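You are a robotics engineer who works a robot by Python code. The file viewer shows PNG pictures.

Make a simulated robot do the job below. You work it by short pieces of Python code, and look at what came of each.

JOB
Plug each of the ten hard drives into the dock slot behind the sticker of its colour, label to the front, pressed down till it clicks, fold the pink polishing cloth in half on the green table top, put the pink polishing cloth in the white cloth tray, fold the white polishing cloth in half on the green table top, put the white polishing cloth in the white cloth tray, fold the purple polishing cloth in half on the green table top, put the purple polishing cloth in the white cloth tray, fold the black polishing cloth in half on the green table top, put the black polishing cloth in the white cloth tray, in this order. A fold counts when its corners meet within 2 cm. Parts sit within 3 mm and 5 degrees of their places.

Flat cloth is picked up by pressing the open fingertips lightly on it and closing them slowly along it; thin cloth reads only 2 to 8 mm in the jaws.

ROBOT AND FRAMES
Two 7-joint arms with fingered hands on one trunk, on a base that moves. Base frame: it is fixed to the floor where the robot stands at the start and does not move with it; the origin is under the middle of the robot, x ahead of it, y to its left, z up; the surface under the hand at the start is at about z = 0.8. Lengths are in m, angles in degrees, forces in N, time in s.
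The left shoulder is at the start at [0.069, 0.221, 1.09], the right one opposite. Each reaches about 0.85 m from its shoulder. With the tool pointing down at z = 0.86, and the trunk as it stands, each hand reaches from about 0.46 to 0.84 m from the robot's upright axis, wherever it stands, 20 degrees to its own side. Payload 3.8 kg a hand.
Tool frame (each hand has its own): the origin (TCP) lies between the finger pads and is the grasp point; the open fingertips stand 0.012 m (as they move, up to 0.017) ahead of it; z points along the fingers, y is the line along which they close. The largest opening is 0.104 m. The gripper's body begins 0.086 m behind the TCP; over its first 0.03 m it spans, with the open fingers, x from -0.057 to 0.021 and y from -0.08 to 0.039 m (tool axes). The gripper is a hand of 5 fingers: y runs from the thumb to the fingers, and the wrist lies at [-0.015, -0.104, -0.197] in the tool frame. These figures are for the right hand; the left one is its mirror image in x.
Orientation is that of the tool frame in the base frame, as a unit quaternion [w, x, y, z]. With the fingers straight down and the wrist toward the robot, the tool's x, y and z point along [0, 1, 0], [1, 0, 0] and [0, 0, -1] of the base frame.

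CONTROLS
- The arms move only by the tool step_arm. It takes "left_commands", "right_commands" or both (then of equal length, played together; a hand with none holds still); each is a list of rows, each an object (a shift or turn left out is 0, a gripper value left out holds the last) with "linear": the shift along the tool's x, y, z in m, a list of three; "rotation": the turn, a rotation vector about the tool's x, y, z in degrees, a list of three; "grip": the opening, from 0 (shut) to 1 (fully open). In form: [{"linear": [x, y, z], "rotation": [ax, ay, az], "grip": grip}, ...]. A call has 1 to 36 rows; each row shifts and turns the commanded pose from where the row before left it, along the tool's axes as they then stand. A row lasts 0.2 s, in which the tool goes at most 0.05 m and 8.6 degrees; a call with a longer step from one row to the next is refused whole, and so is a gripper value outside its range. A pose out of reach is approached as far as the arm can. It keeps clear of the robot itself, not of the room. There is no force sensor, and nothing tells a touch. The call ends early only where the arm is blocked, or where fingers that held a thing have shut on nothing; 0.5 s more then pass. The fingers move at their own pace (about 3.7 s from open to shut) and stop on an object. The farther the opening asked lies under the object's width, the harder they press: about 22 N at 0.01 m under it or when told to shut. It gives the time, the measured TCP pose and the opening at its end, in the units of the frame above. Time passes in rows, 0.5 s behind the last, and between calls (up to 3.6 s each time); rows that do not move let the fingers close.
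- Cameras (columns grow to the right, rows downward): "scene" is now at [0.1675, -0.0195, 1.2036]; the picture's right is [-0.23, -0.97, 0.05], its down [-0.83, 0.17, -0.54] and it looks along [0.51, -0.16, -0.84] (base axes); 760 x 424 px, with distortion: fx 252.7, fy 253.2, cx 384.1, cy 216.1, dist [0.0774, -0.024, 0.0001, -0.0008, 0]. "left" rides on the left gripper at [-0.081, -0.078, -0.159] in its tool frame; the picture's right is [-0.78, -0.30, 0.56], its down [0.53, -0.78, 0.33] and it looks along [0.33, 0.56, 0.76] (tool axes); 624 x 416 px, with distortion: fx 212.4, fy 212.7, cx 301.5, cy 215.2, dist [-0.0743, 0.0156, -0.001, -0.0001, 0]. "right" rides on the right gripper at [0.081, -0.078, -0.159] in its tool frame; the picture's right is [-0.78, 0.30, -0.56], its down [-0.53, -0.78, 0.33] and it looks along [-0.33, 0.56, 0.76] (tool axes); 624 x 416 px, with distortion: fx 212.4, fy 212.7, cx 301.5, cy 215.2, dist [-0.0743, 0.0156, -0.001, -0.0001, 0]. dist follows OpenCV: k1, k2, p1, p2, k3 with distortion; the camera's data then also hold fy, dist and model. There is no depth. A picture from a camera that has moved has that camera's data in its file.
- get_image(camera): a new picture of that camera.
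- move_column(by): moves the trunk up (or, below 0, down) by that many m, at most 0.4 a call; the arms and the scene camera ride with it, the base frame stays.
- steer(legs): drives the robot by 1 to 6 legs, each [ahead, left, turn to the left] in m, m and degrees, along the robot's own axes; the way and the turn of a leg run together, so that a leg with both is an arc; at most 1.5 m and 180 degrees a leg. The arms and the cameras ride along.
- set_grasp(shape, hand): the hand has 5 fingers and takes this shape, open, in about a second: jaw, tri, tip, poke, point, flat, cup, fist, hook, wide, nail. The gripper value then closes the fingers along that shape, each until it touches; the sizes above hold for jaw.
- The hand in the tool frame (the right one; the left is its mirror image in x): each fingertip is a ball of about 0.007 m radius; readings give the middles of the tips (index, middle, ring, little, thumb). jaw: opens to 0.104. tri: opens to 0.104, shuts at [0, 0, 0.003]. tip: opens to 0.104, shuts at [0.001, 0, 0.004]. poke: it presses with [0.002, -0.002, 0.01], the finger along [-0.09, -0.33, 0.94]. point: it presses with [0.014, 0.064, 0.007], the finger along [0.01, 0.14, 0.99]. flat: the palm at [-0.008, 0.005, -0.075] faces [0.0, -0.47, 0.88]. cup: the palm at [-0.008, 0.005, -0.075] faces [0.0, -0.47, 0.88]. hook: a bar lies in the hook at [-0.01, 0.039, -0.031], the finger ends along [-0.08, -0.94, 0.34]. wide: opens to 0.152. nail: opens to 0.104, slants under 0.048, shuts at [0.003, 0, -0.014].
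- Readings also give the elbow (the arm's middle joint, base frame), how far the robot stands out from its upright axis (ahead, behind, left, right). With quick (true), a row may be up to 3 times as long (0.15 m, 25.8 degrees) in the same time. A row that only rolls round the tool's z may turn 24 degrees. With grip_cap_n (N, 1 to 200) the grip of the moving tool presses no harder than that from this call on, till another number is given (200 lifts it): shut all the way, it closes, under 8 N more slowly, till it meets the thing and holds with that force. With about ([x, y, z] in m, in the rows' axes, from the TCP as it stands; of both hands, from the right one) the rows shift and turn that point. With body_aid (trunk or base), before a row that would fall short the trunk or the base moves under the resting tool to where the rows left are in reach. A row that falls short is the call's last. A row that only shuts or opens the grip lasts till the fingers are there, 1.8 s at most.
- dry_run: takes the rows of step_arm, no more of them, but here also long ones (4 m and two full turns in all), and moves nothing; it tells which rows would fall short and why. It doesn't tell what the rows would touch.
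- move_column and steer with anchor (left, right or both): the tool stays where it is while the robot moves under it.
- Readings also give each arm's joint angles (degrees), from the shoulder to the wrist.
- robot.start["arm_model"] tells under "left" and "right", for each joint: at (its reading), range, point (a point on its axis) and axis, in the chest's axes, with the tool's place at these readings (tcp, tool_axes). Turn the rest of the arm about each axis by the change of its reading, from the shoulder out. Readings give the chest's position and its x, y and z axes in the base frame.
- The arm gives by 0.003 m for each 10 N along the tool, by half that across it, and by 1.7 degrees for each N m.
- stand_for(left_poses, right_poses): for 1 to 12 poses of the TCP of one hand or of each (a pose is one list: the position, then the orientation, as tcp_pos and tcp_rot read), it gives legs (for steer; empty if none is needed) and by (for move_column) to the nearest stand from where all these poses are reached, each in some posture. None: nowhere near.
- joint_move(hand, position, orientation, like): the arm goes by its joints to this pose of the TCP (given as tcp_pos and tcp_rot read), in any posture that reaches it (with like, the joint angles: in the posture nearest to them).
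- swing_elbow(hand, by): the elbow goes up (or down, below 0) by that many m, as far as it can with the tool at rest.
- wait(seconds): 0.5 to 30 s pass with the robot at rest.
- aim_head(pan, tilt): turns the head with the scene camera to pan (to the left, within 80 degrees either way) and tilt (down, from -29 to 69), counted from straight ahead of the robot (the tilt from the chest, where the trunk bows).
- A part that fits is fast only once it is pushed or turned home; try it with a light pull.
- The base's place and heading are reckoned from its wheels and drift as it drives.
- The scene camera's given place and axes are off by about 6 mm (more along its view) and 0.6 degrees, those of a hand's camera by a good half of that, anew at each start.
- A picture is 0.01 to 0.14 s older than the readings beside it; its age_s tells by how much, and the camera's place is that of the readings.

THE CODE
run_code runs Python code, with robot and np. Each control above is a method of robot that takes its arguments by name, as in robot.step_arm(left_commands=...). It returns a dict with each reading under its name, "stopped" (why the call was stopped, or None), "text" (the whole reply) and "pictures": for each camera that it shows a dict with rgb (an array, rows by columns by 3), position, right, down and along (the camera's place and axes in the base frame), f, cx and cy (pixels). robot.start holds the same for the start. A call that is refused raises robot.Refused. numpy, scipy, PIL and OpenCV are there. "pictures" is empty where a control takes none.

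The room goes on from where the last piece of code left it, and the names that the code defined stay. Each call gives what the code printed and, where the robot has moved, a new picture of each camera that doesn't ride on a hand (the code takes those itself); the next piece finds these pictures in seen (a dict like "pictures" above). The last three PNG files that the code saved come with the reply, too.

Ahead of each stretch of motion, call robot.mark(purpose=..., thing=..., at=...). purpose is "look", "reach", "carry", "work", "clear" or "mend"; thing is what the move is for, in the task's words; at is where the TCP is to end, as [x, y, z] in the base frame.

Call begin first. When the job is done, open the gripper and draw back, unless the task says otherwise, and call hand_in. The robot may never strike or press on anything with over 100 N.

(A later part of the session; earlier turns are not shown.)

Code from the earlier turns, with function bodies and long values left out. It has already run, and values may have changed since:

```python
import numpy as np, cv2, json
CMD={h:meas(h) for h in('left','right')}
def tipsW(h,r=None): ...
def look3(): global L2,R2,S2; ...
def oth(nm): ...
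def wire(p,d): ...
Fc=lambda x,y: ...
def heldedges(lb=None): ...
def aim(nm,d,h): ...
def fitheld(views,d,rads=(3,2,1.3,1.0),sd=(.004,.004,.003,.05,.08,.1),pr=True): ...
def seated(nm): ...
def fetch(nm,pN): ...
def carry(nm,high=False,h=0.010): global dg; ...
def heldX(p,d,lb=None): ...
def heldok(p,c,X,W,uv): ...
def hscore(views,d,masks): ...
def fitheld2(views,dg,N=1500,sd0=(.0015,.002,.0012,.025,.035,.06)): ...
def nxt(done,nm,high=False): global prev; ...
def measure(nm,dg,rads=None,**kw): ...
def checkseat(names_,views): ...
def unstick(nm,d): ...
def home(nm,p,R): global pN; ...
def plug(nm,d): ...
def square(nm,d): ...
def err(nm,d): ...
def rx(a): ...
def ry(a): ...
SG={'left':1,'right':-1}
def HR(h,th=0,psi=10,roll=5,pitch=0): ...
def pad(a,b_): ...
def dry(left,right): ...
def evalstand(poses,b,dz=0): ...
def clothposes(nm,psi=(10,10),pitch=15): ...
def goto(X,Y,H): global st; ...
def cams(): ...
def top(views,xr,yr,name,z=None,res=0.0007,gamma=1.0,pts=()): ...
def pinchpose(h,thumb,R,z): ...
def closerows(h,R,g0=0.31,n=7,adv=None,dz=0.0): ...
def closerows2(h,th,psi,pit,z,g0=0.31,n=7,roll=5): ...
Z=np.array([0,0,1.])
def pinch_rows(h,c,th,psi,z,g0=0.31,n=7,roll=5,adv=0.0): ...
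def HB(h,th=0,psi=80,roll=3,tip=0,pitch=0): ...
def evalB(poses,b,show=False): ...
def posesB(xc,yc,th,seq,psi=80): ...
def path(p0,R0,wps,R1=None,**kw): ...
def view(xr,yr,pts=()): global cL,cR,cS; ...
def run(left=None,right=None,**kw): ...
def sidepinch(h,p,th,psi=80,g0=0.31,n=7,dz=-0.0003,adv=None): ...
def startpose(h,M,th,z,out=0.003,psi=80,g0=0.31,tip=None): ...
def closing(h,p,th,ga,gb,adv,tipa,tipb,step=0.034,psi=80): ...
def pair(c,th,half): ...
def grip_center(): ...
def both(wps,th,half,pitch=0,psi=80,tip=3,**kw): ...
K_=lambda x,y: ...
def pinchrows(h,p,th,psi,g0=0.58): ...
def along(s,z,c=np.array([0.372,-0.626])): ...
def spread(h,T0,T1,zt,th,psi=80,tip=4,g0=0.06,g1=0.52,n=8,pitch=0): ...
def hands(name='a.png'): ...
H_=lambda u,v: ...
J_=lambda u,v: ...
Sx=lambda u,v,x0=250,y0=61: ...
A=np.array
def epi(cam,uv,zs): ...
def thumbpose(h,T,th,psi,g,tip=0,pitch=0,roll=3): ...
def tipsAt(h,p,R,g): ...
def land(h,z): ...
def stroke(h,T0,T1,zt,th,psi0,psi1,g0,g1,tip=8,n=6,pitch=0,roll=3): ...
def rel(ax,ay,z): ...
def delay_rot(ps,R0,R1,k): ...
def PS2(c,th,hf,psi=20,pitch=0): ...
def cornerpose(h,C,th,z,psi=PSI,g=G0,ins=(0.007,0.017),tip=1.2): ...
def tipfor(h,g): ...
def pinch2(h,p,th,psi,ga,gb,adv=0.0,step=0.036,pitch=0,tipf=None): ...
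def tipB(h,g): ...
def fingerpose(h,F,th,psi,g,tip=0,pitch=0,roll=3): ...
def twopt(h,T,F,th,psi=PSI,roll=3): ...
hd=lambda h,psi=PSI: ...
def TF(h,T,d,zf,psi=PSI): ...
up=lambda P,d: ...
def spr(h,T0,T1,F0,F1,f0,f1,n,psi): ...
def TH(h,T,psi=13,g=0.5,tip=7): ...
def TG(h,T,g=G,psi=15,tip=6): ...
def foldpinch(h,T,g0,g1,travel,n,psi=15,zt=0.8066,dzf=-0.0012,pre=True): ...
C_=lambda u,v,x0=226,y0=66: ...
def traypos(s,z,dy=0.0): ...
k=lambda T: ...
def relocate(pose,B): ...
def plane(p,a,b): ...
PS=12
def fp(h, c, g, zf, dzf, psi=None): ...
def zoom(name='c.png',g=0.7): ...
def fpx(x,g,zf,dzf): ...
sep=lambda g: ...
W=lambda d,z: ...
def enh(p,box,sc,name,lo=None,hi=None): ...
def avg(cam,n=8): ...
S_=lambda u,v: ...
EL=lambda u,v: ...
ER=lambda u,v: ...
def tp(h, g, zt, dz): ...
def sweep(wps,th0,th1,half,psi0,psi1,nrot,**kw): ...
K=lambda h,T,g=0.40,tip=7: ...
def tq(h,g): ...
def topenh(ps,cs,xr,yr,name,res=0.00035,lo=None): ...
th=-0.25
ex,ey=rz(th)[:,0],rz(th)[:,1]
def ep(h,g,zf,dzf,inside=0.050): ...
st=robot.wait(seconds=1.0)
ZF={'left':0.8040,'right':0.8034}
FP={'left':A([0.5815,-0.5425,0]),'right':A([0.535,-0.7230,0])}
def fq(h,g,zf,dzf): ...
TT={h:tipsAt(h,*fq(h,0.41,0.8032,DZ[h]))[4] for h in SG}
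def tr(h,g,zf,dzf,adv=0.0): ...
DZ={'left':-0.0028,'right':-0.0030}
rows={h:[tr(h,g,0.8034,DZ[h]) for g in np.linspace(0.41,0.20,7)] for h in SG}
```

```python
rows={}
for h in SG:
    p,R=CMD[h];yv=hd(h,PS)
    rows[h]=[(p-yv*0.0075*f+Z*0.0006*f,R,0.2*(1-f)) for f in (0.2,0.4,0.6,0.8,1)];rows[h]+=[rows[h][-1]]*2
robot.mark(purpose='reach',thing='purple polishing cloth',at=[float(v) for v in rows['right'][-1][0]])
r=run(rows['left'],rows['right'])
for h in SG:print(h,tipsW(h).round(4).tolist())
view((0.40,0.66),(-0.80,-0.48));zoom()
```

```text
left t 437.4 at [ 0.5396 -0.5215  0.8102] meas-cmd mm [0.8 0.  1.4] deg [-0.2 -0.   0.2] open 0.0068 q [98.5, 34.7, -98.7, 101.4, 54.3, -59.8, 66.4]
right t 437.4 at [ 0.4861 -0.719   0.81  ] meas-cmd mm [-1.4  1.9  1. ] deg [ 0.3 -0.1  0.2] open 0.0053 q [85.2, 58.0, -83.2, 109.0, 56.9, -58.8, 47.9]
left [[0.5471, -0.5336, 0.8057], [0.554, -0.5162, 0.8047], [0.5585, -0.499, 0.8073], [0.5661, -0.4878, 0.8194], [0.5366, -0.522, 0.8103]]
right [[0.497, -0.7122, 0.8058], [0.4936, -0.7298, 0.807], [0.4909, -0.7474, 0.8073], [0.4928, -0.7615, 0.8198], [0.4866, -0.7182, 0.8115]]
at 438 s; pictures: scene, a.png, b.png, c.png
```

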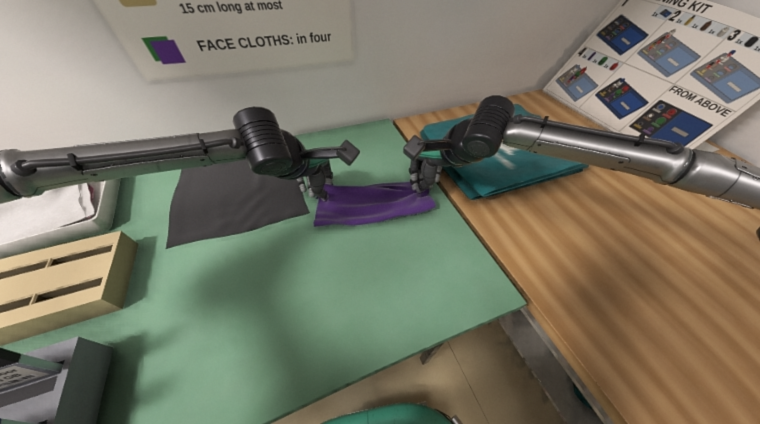

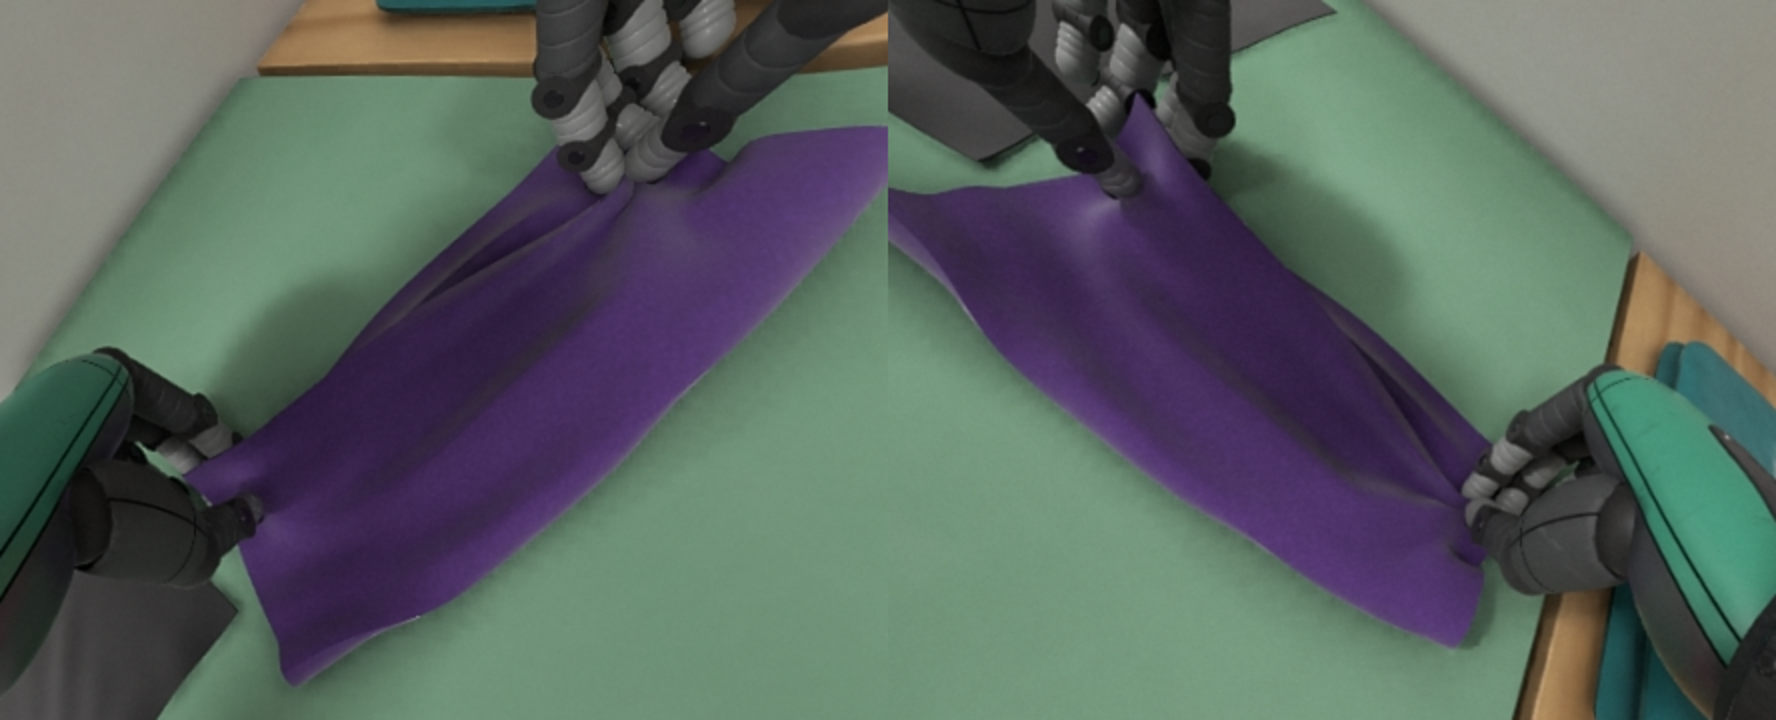

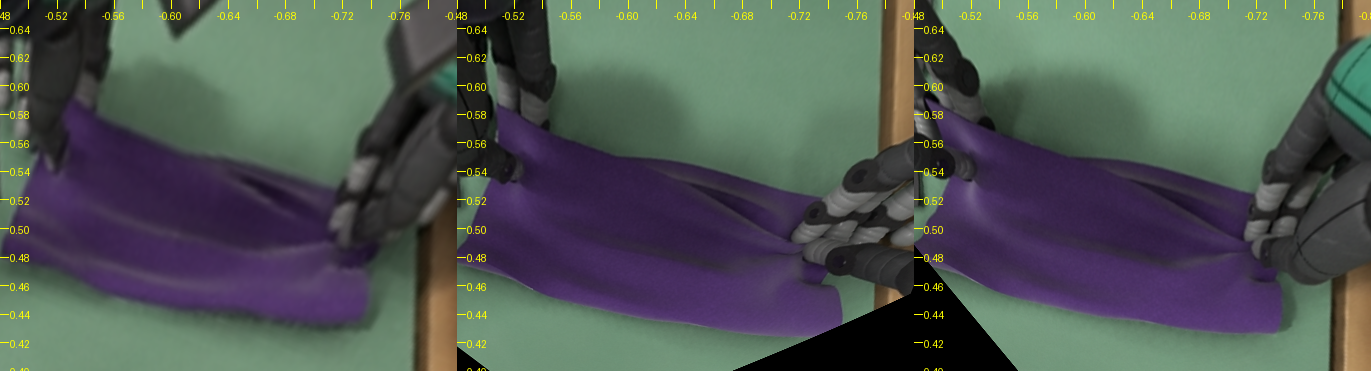

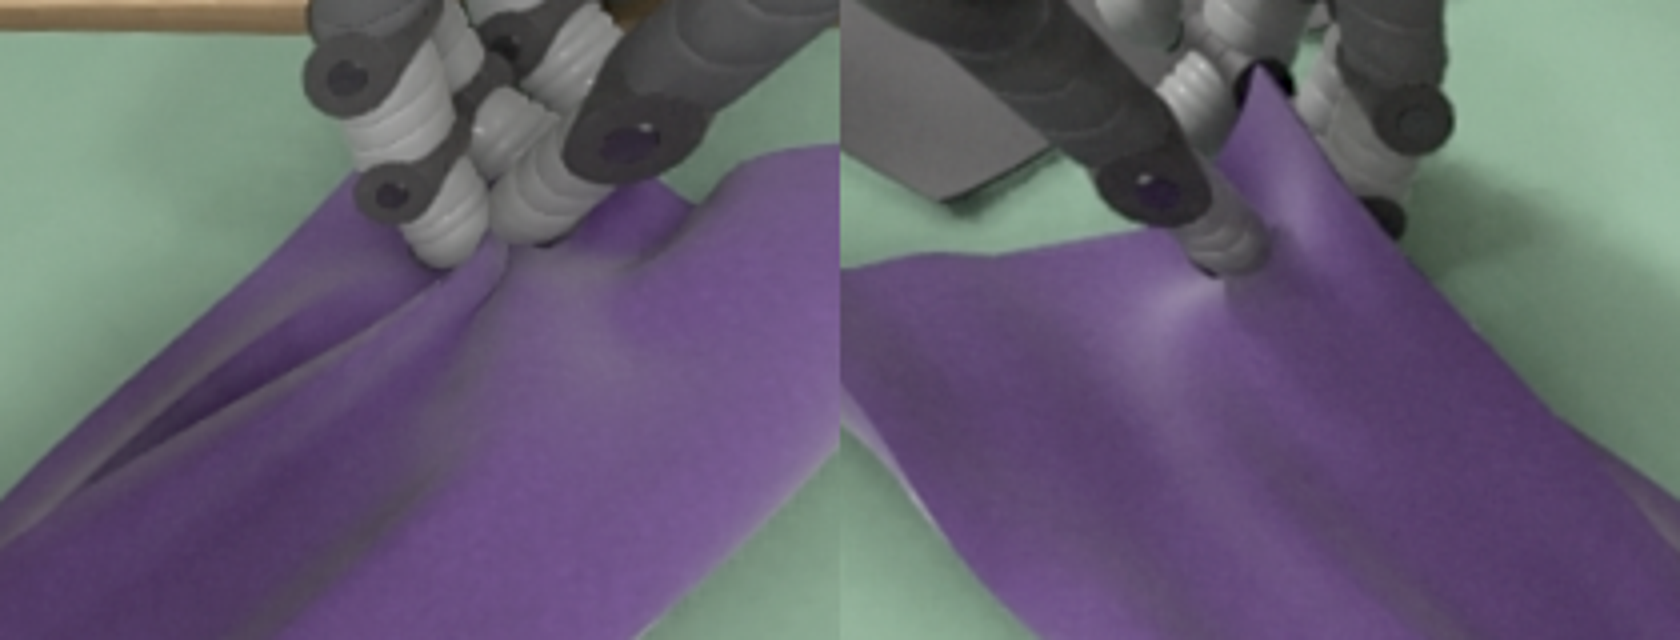

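```python
import inspect
view((0.38,0.66),(-0.82,-0.42))
print({k:v for k,v in st.items() if k not in('pictures','text')})
```

```text
{'stopped': None, 't': 437.4, 'left_tcp_pos': [0.5396, -0.5215, 0.8102], 'left_tcp_rot': [-0.001, 0.848, 0.529, -0.033], 'left_opening': 0.0068, 'left_shape': 'jaw', 'left_fingertips': [[-0.0073, 0.0122, 0.0045], [0.0114, 0.0108, 0.0045], [0.0286, 0.0072, 0.0011], [0.0414, 0.0086, -0.0118], [-0.0018, -0.0025, 0.0001]], 'left_joint angles': [98.5, 34.7, -98.7, 101.4, 54.3, -59.8, 66.4], 'left_elbow': [0.3811, -0.1419, 1.0691], 'right_tcp_pos': [0.4861, -0.719, 0.81], 'right_tcp_rot': [-0.038, 0.72, 0.693, 0.003], 'right_opening': 0.0053, 'right_shape': 'jaw', 'right_fingertips': [[0.007, 0.0108, 0.0041], [-0.0106, 0.008, 0.002], [-0.0283, 0.006, 0.0008], [-0.0416, 0.0078, -0.0126], [0.0009, 0.0004, -0.0015]], 'right_joint angles': [85.2, 58.0, -83.2, 109.0, 56.9, -58.8, 47.9], 'right_elbow': [0.1139, -0.9181, 1.041], "left joints allow a turn about the tool's z of": [130.0, -130.0], "right joints allow a turn about the tool's z of": [150.0, -180.0], 'trunk travel left (down, up)': [-0.173, 0.284], 'robot x, y, heading': [-0.0184, -0.4207, -13.3], 'stands out': [0.62, 0.38, 0.43, 0.52], 'chest position': [0.0112, -0.4288, 1.0976], 'chest axes': [[0.9523, -0.2232, -0.2082], [0.2281, 0.9736, -0.0001], [0.2028, -0.0474, 0.9781]], 'head pan, tilt': [-10.0, 38.1]}
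at 438 s; pictures: a.png, b.png, c.png
```

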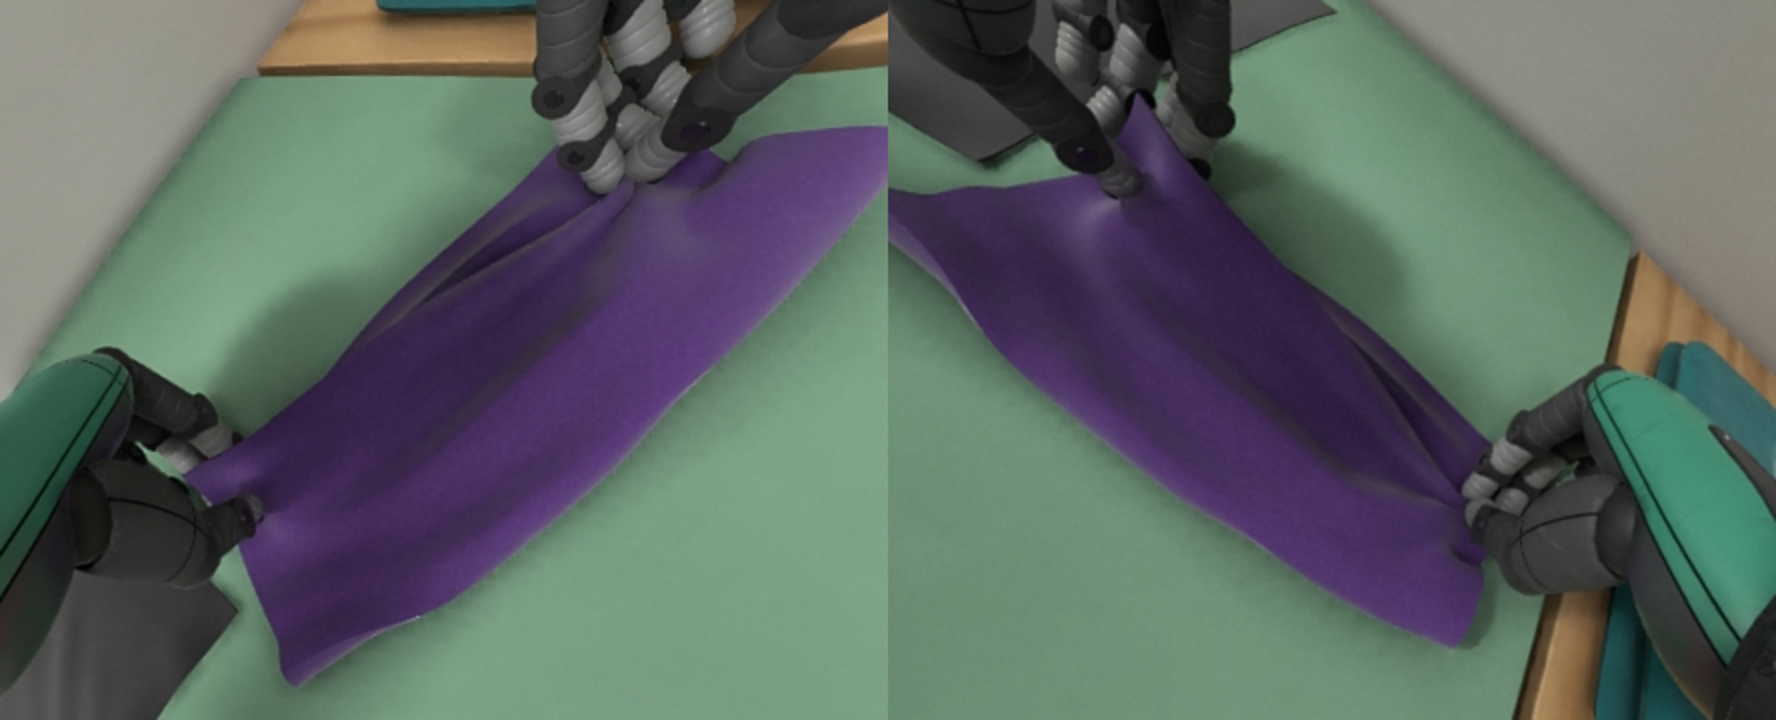

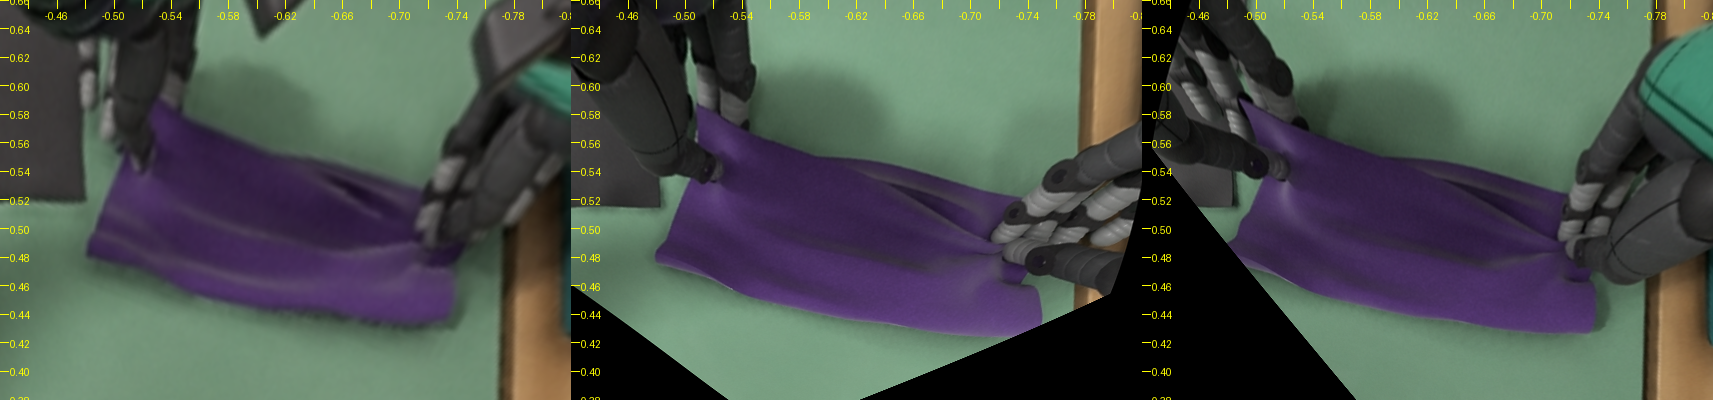

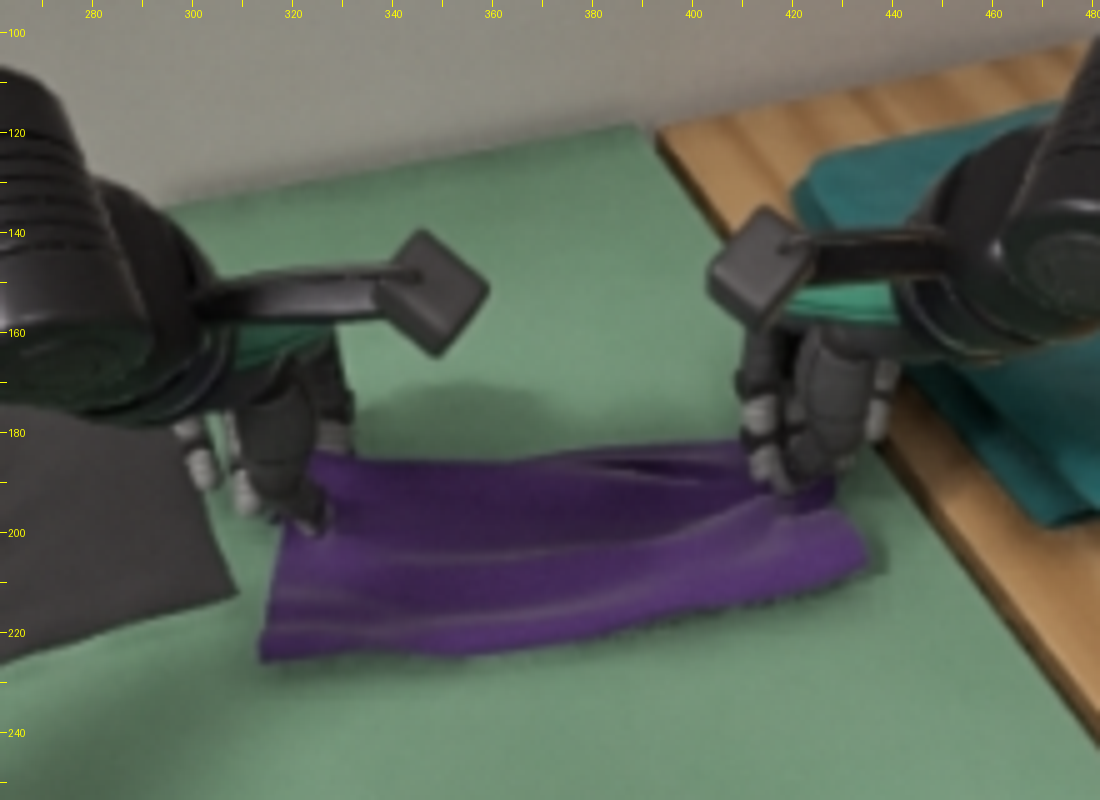

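```python
robot.mark(purpose='carry',thing='purple polishing cloth',at=[0.513,-0.621,0.84])
rows={}
for h in SG:
    p,R=CMD[h]
    rows[h]=[(p+A([0,0,dz]),R) for dz in (0.006,0.016,0.028)]
st=run(rows['left'],rows['right'])
print(st['left_opening'],st['right_opening'],st['stopped'])
view((0.38,0.66),(-0.82,-0.42))
```

```text
left t 439.1 at [ 0.5389 -0.5214  0.8371] meas-cmd mm [0.1 0.1 0.3] deg [-0.  -0.1  0.1] open 0.0055 q [100.5, 35.3, -96.7, 102.6, 57.3, -62.3, 64.9]
right t 439.1 at [ 0.4858 -0.719   0.8376] meas-cmd mm [-1.7  1.9  0.6] deg [ 0.3 -0.1  0.2] open 0.0051 q [87.3, 58.4, -81.1, 110.1, 59.8, -62.0, 46.8]
0.0055 0.0051 None
at 439 s; pictures: scene, a.png, b.png, c.png
```

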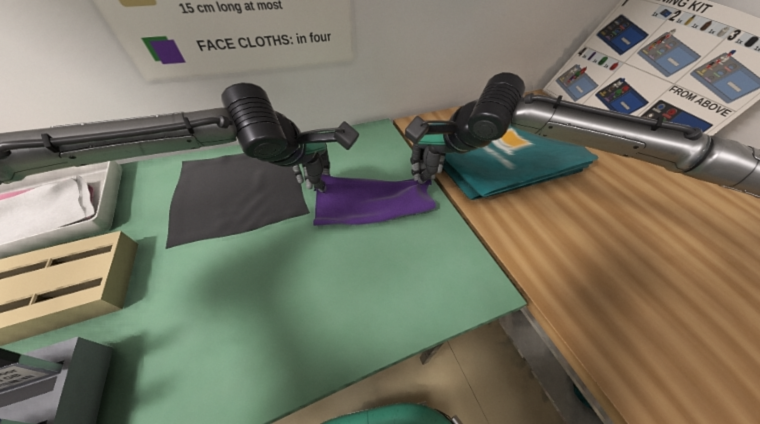

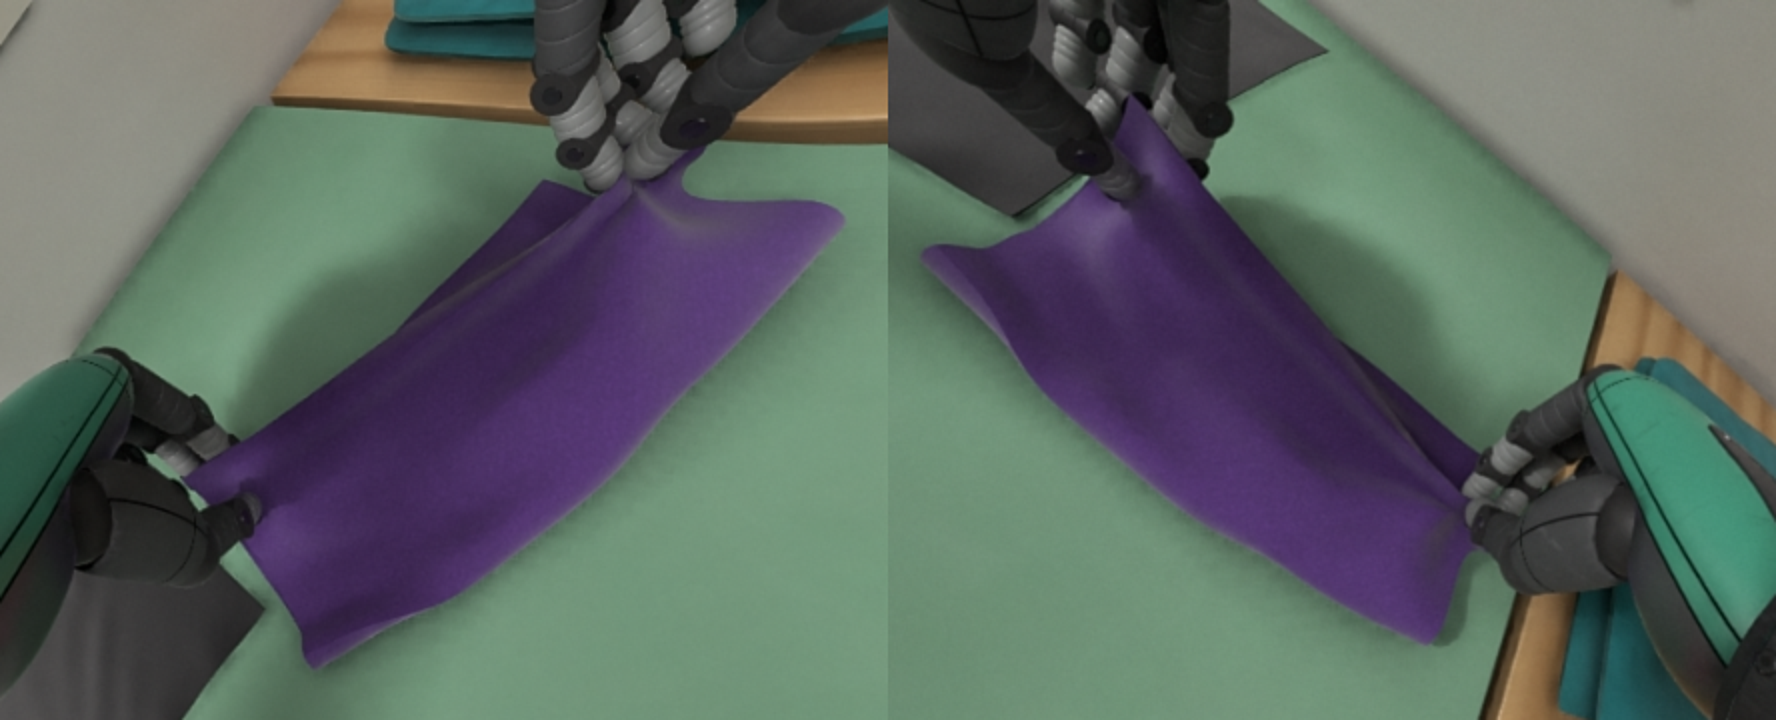

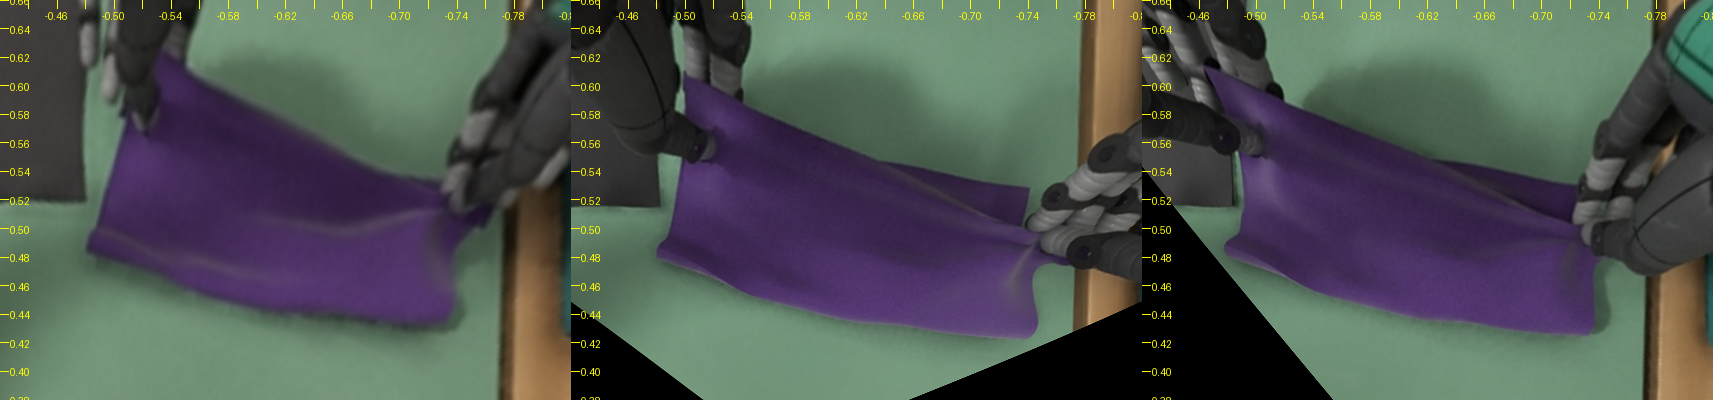

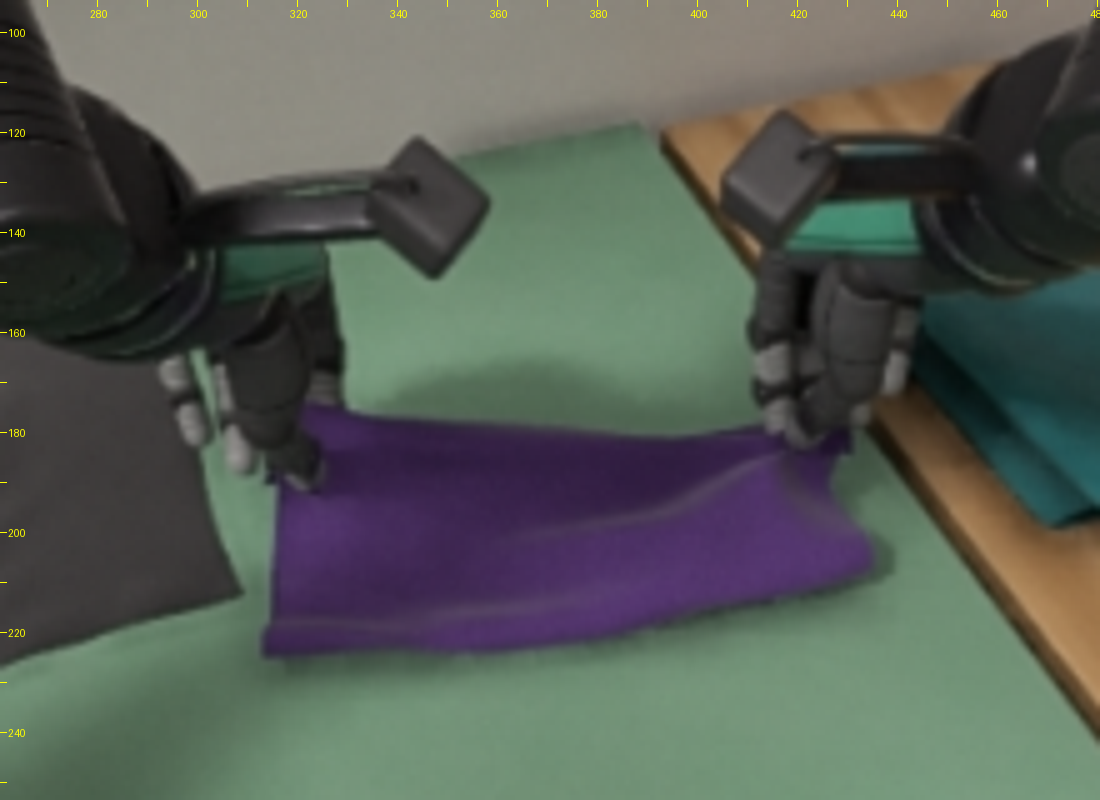

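```python
robot.mark(purpose='mend',thing='purple polishing cloth',at=[0.49,-0.615,0.89])
tg={'left':CMD['left'][0]-ex*0.022+A([0,0,0.04]),'right':CMD['right'][0]-ex*0.022+A([0,0,0.06])}
rows={h:path(*CMD[h],[tg[h]],n=5) for h in SG}
st=run(rows['left'],rows['right'])
print(st['left_opening'],st['right_opening'],st['stopped'])
view((0.38,0.66),(-0.82,-0.42))
hands()
```

```text
left t 440.6 at [ 0.5176 -0.5156  0.8769] meas-cmd mm [0.1 0.5 0.1] deg [-0.  -0.1  0.1] open 0.0055 q [104.7, 37.8, -95.0, 108.6, 60.8, -66.8, 66.1]
right t 440.6 at [ 0.4653 -0.7141  0.8976] meas-cmd mm [-0.8  1.4  0.6] deg [ 0.3 -0.1  0.2] open 0.0051 q [94.2, 61.6, -79.5, 115.9, 66.2, -68.3, 47.3]
0.0055 0.0051 None
at 441 s; pictures: scene, b.png, c.png, a.png
```

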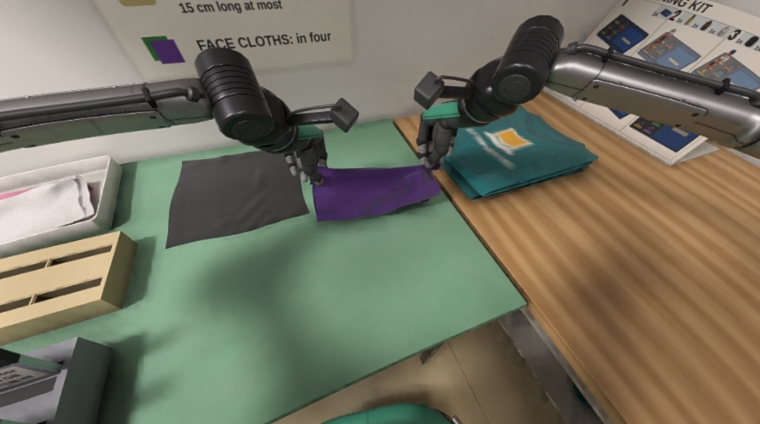

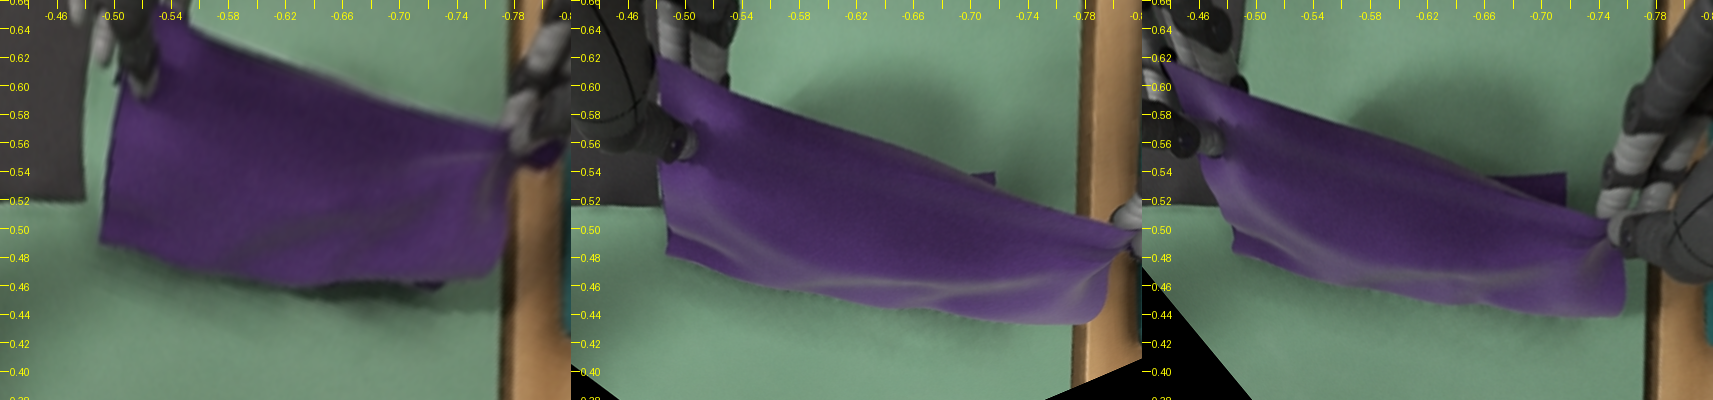

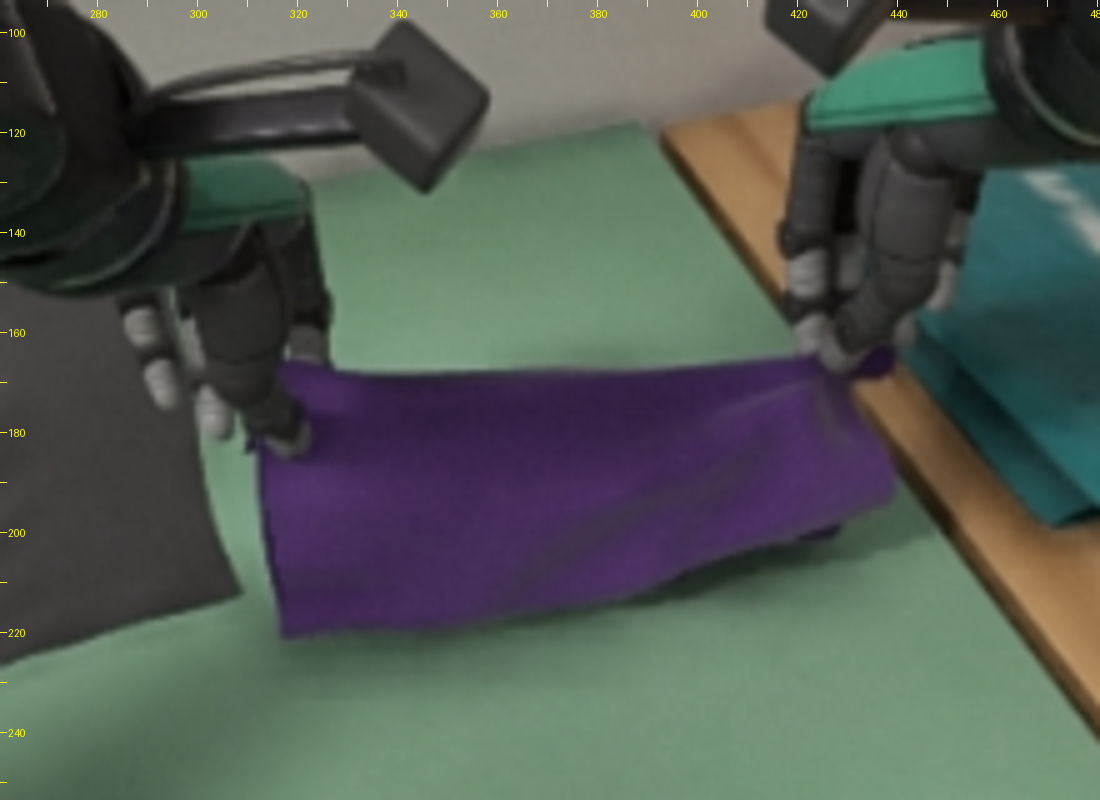

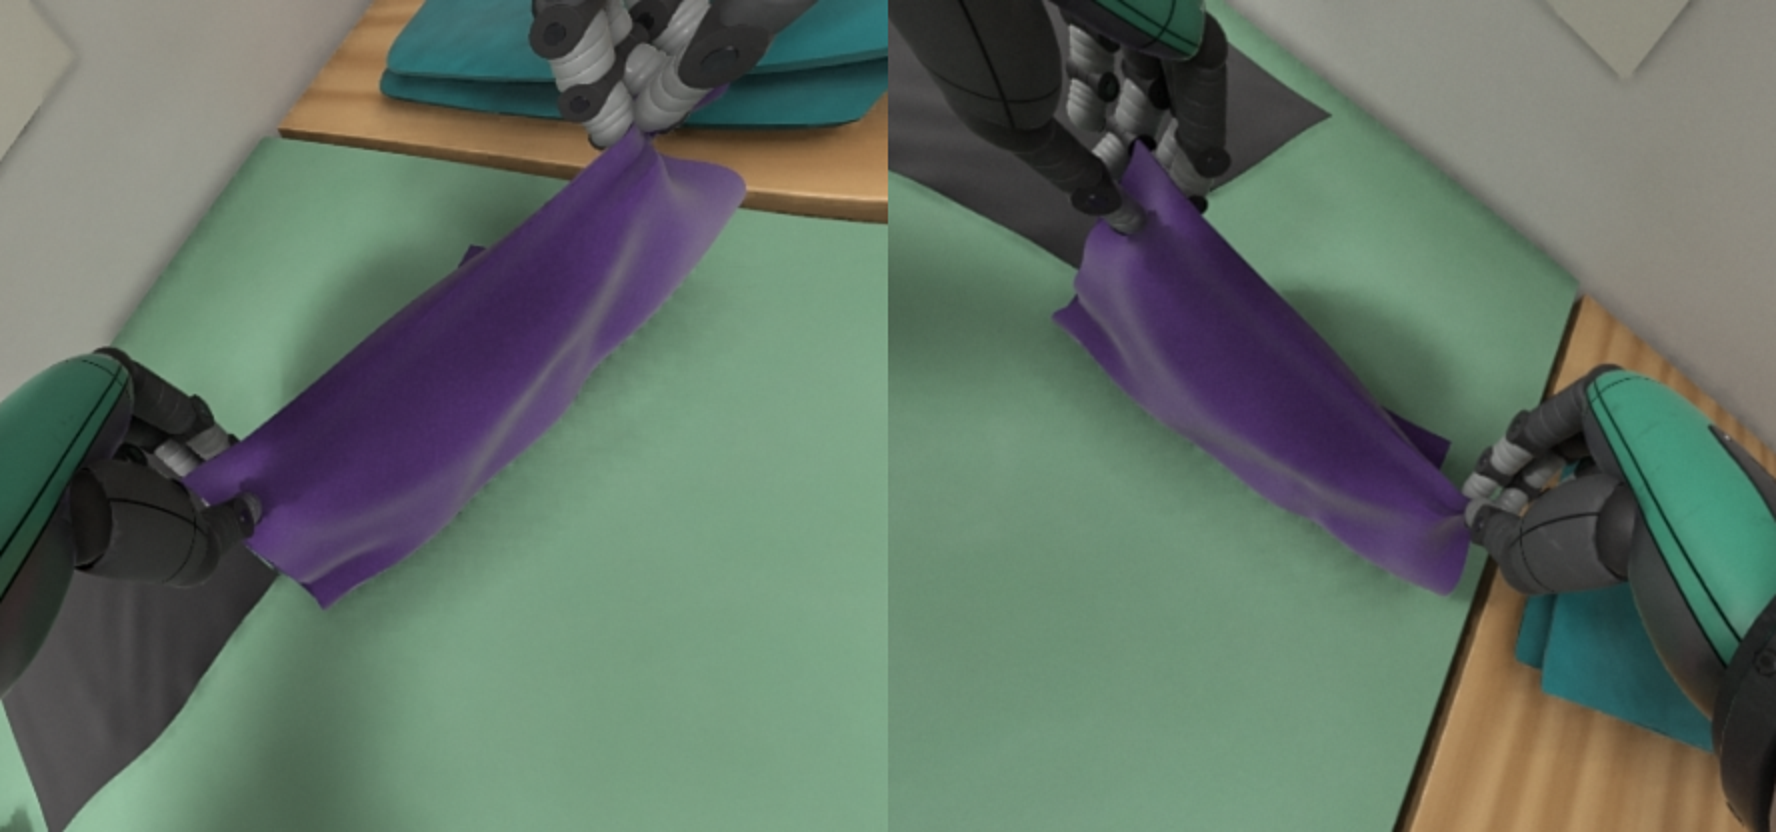

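```python
def E(a,b,z):return ex*a+ey*b+A([0,0,z])
def toE(p):return np.round([np.dot(p[:2],ex[:2]),np.dot(p[:2],ey[:2])]+list(p[2:]),4)
print({h:toE(CMD[h][0]) for h in SG})
robot.mark(purpose='mend',thing='purple polishing cloth',at=list(E(0.674,-0.572,0.83)))
rows={'left':path(*CMD['left'],[E(0.655,-0.369,0.83)],n=6),'right':path(*CMD['right'],[E(0.662,-0.574,0.865),E(0.674,-0.572,0.832)],n=6)}
st=run(rows['left'],rows['right'])
print(st['left_opening'],st['right_opening'],st['stopped'])
view((0.38,0.66),(-0.82,-0.42))
hands()
```

```text
{'left': array([ 0.6291, -0.372 ,  0.8768]), 'right': array([ 0.6287, -0.5779,  0.897 ])}
left t 442.3 at [ 0.5435 -0.5189  0.8298] meas-cmd mm [ 0.2  0.7 -0.2] deg [-0.  -0.1  0.2] open 0.0055 q [99.6, 35.5, -96.7, 101.7, 56.7, -61.4, 64.2]
right t 442.3 at [ 0.5102 -0.7192  0.8325] meas-cmd mm [-1.3  1.8  0.5] deg [0.2 0.  0.2] open 0.0051 q [88.1, 54.4, -82.1, 104.0, 60.5, -60.8, 44.9]
0.0055 0.0051 None
at 442 s; pictures: scene, b.png, c.png, a.png
```

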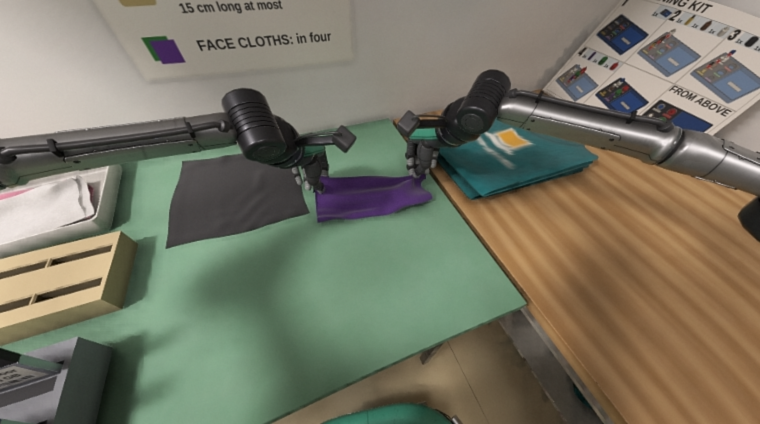

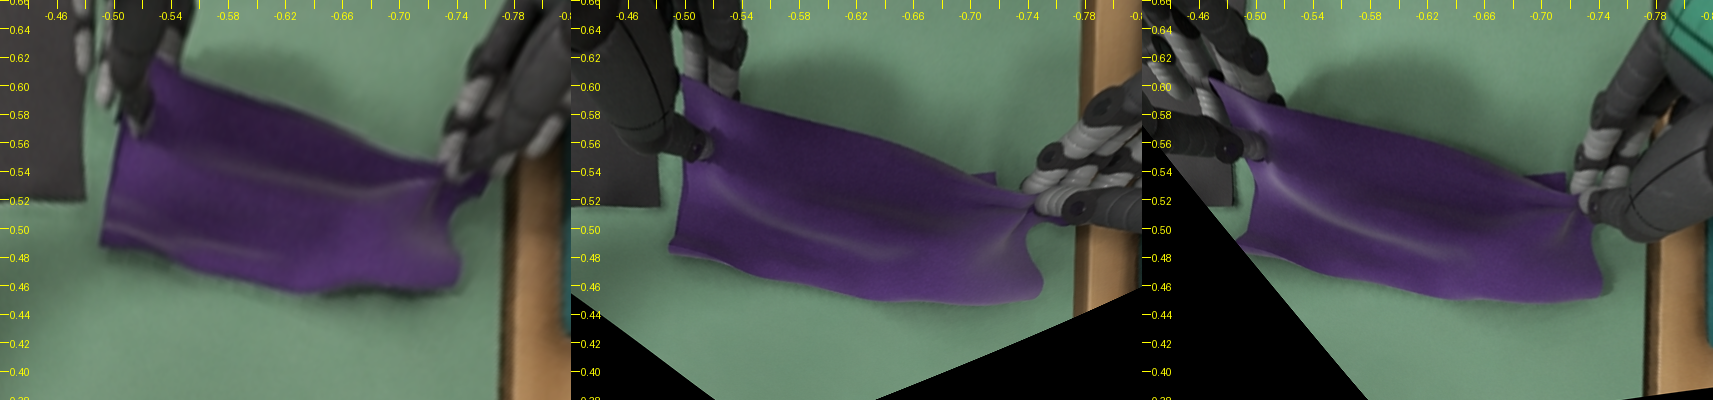

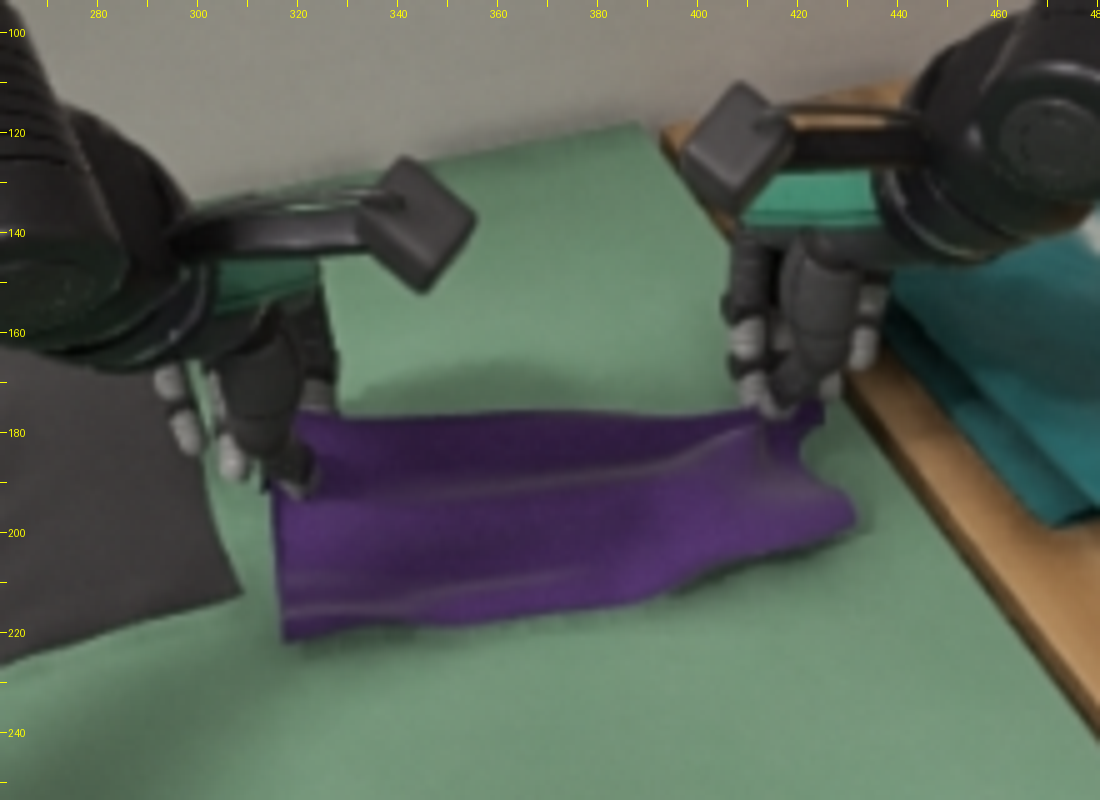

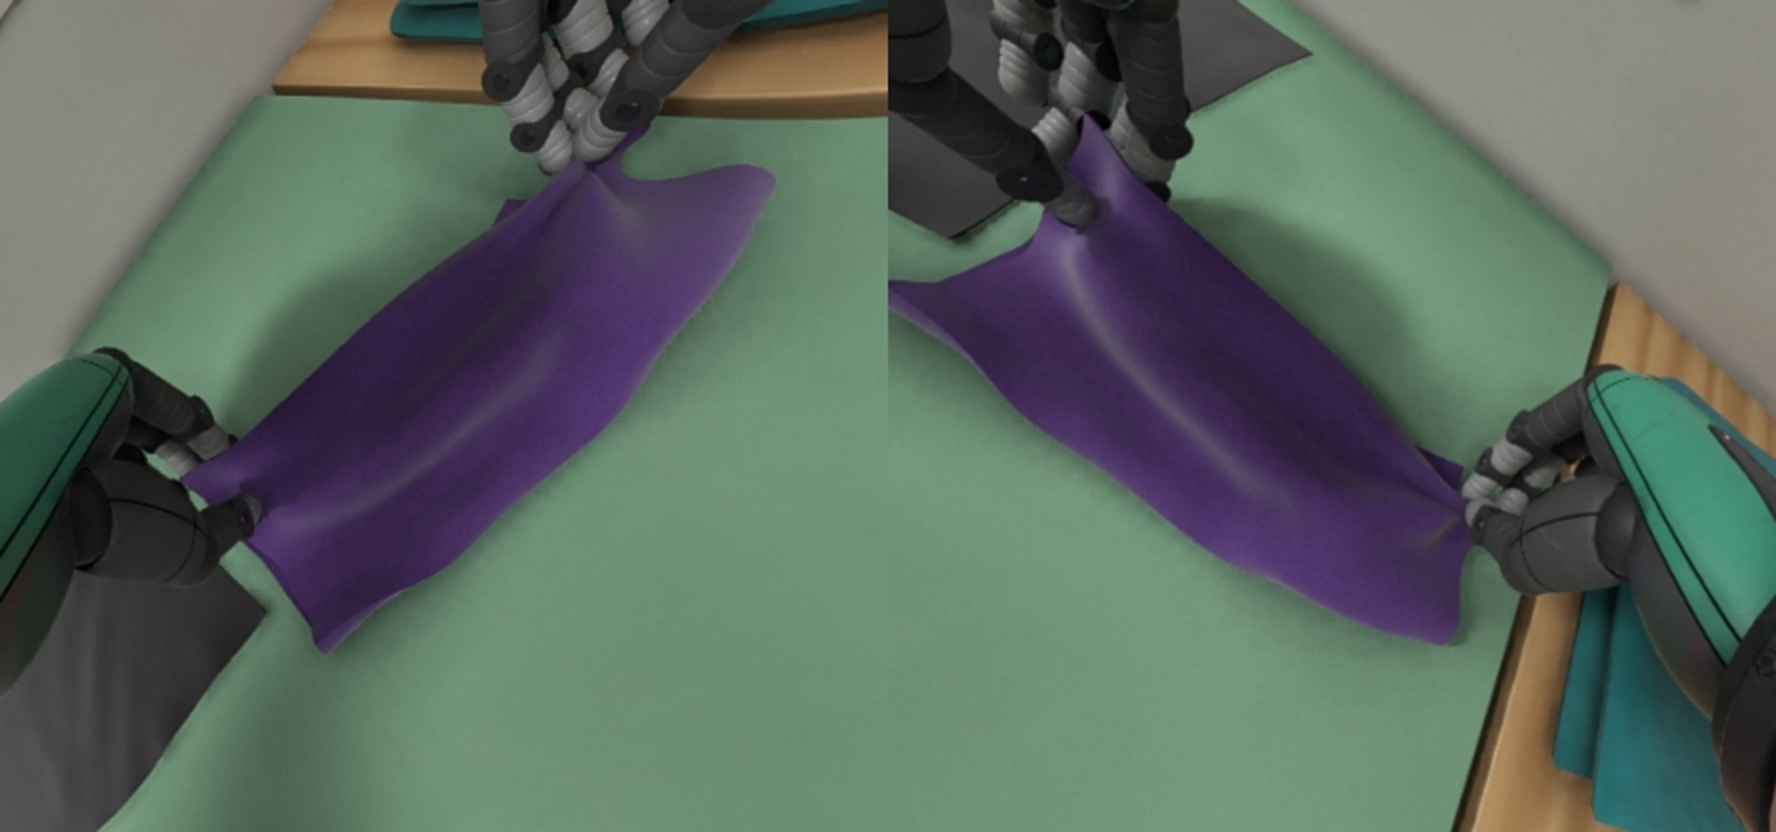

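```python
robot.mark(purpose='mend',thing='purple polishing cloth',at=list(E(0.68,-0.57,0.815)))
h='right';R0=CMD[h][1];yv=R0[:,1].copy();yv[2]=0
p1=E(0.668,-0.574,0.8125)
R1=HB(h,th,12,tip=3)
rows=path(*CMD[h],[p1],R1,n=3)
rows+=[(p1+yv*0.004,R1,0.12),(p1+yv*0.008+A([0,0,0.001]),R1,0.2),(p1+yv*0.012+A([0,0,0.002]),R1,0.28),(p1+yv*0.012+A([0,0,0.003]),R1,0.28),(p1+yv*0.012+A([0,0,0.006]),R1,0.28)]
st=run(None,rows)
view((0.42,0.62),(-0.80,-0.58))
print([toE(q) for q in tipsW('right')])
hands()
```

```text
right t 444.8 at [ 0.516  -0.7205  0.8194] meas-cmd mm [-1.2  1.4  0.9] deg [-0.3  0.2 -0.1] open 0.0286 q [84.8, 56.0, -82.3, 106.6, 51.7, -55.5, 49.8]
[array([ 0.6983, -0.56  ,  0.8164]), array([ 0.7023, -0.5762,  0.8158]), array([ 0.7063, -0.5934,  0.8182]), array([ 0.7108, -0.6079,  0.8306]), array([ 0.6566, -0.5748,  0.8149])]
at 445 s; pictures: scene, b.png, c.png, a.png
```

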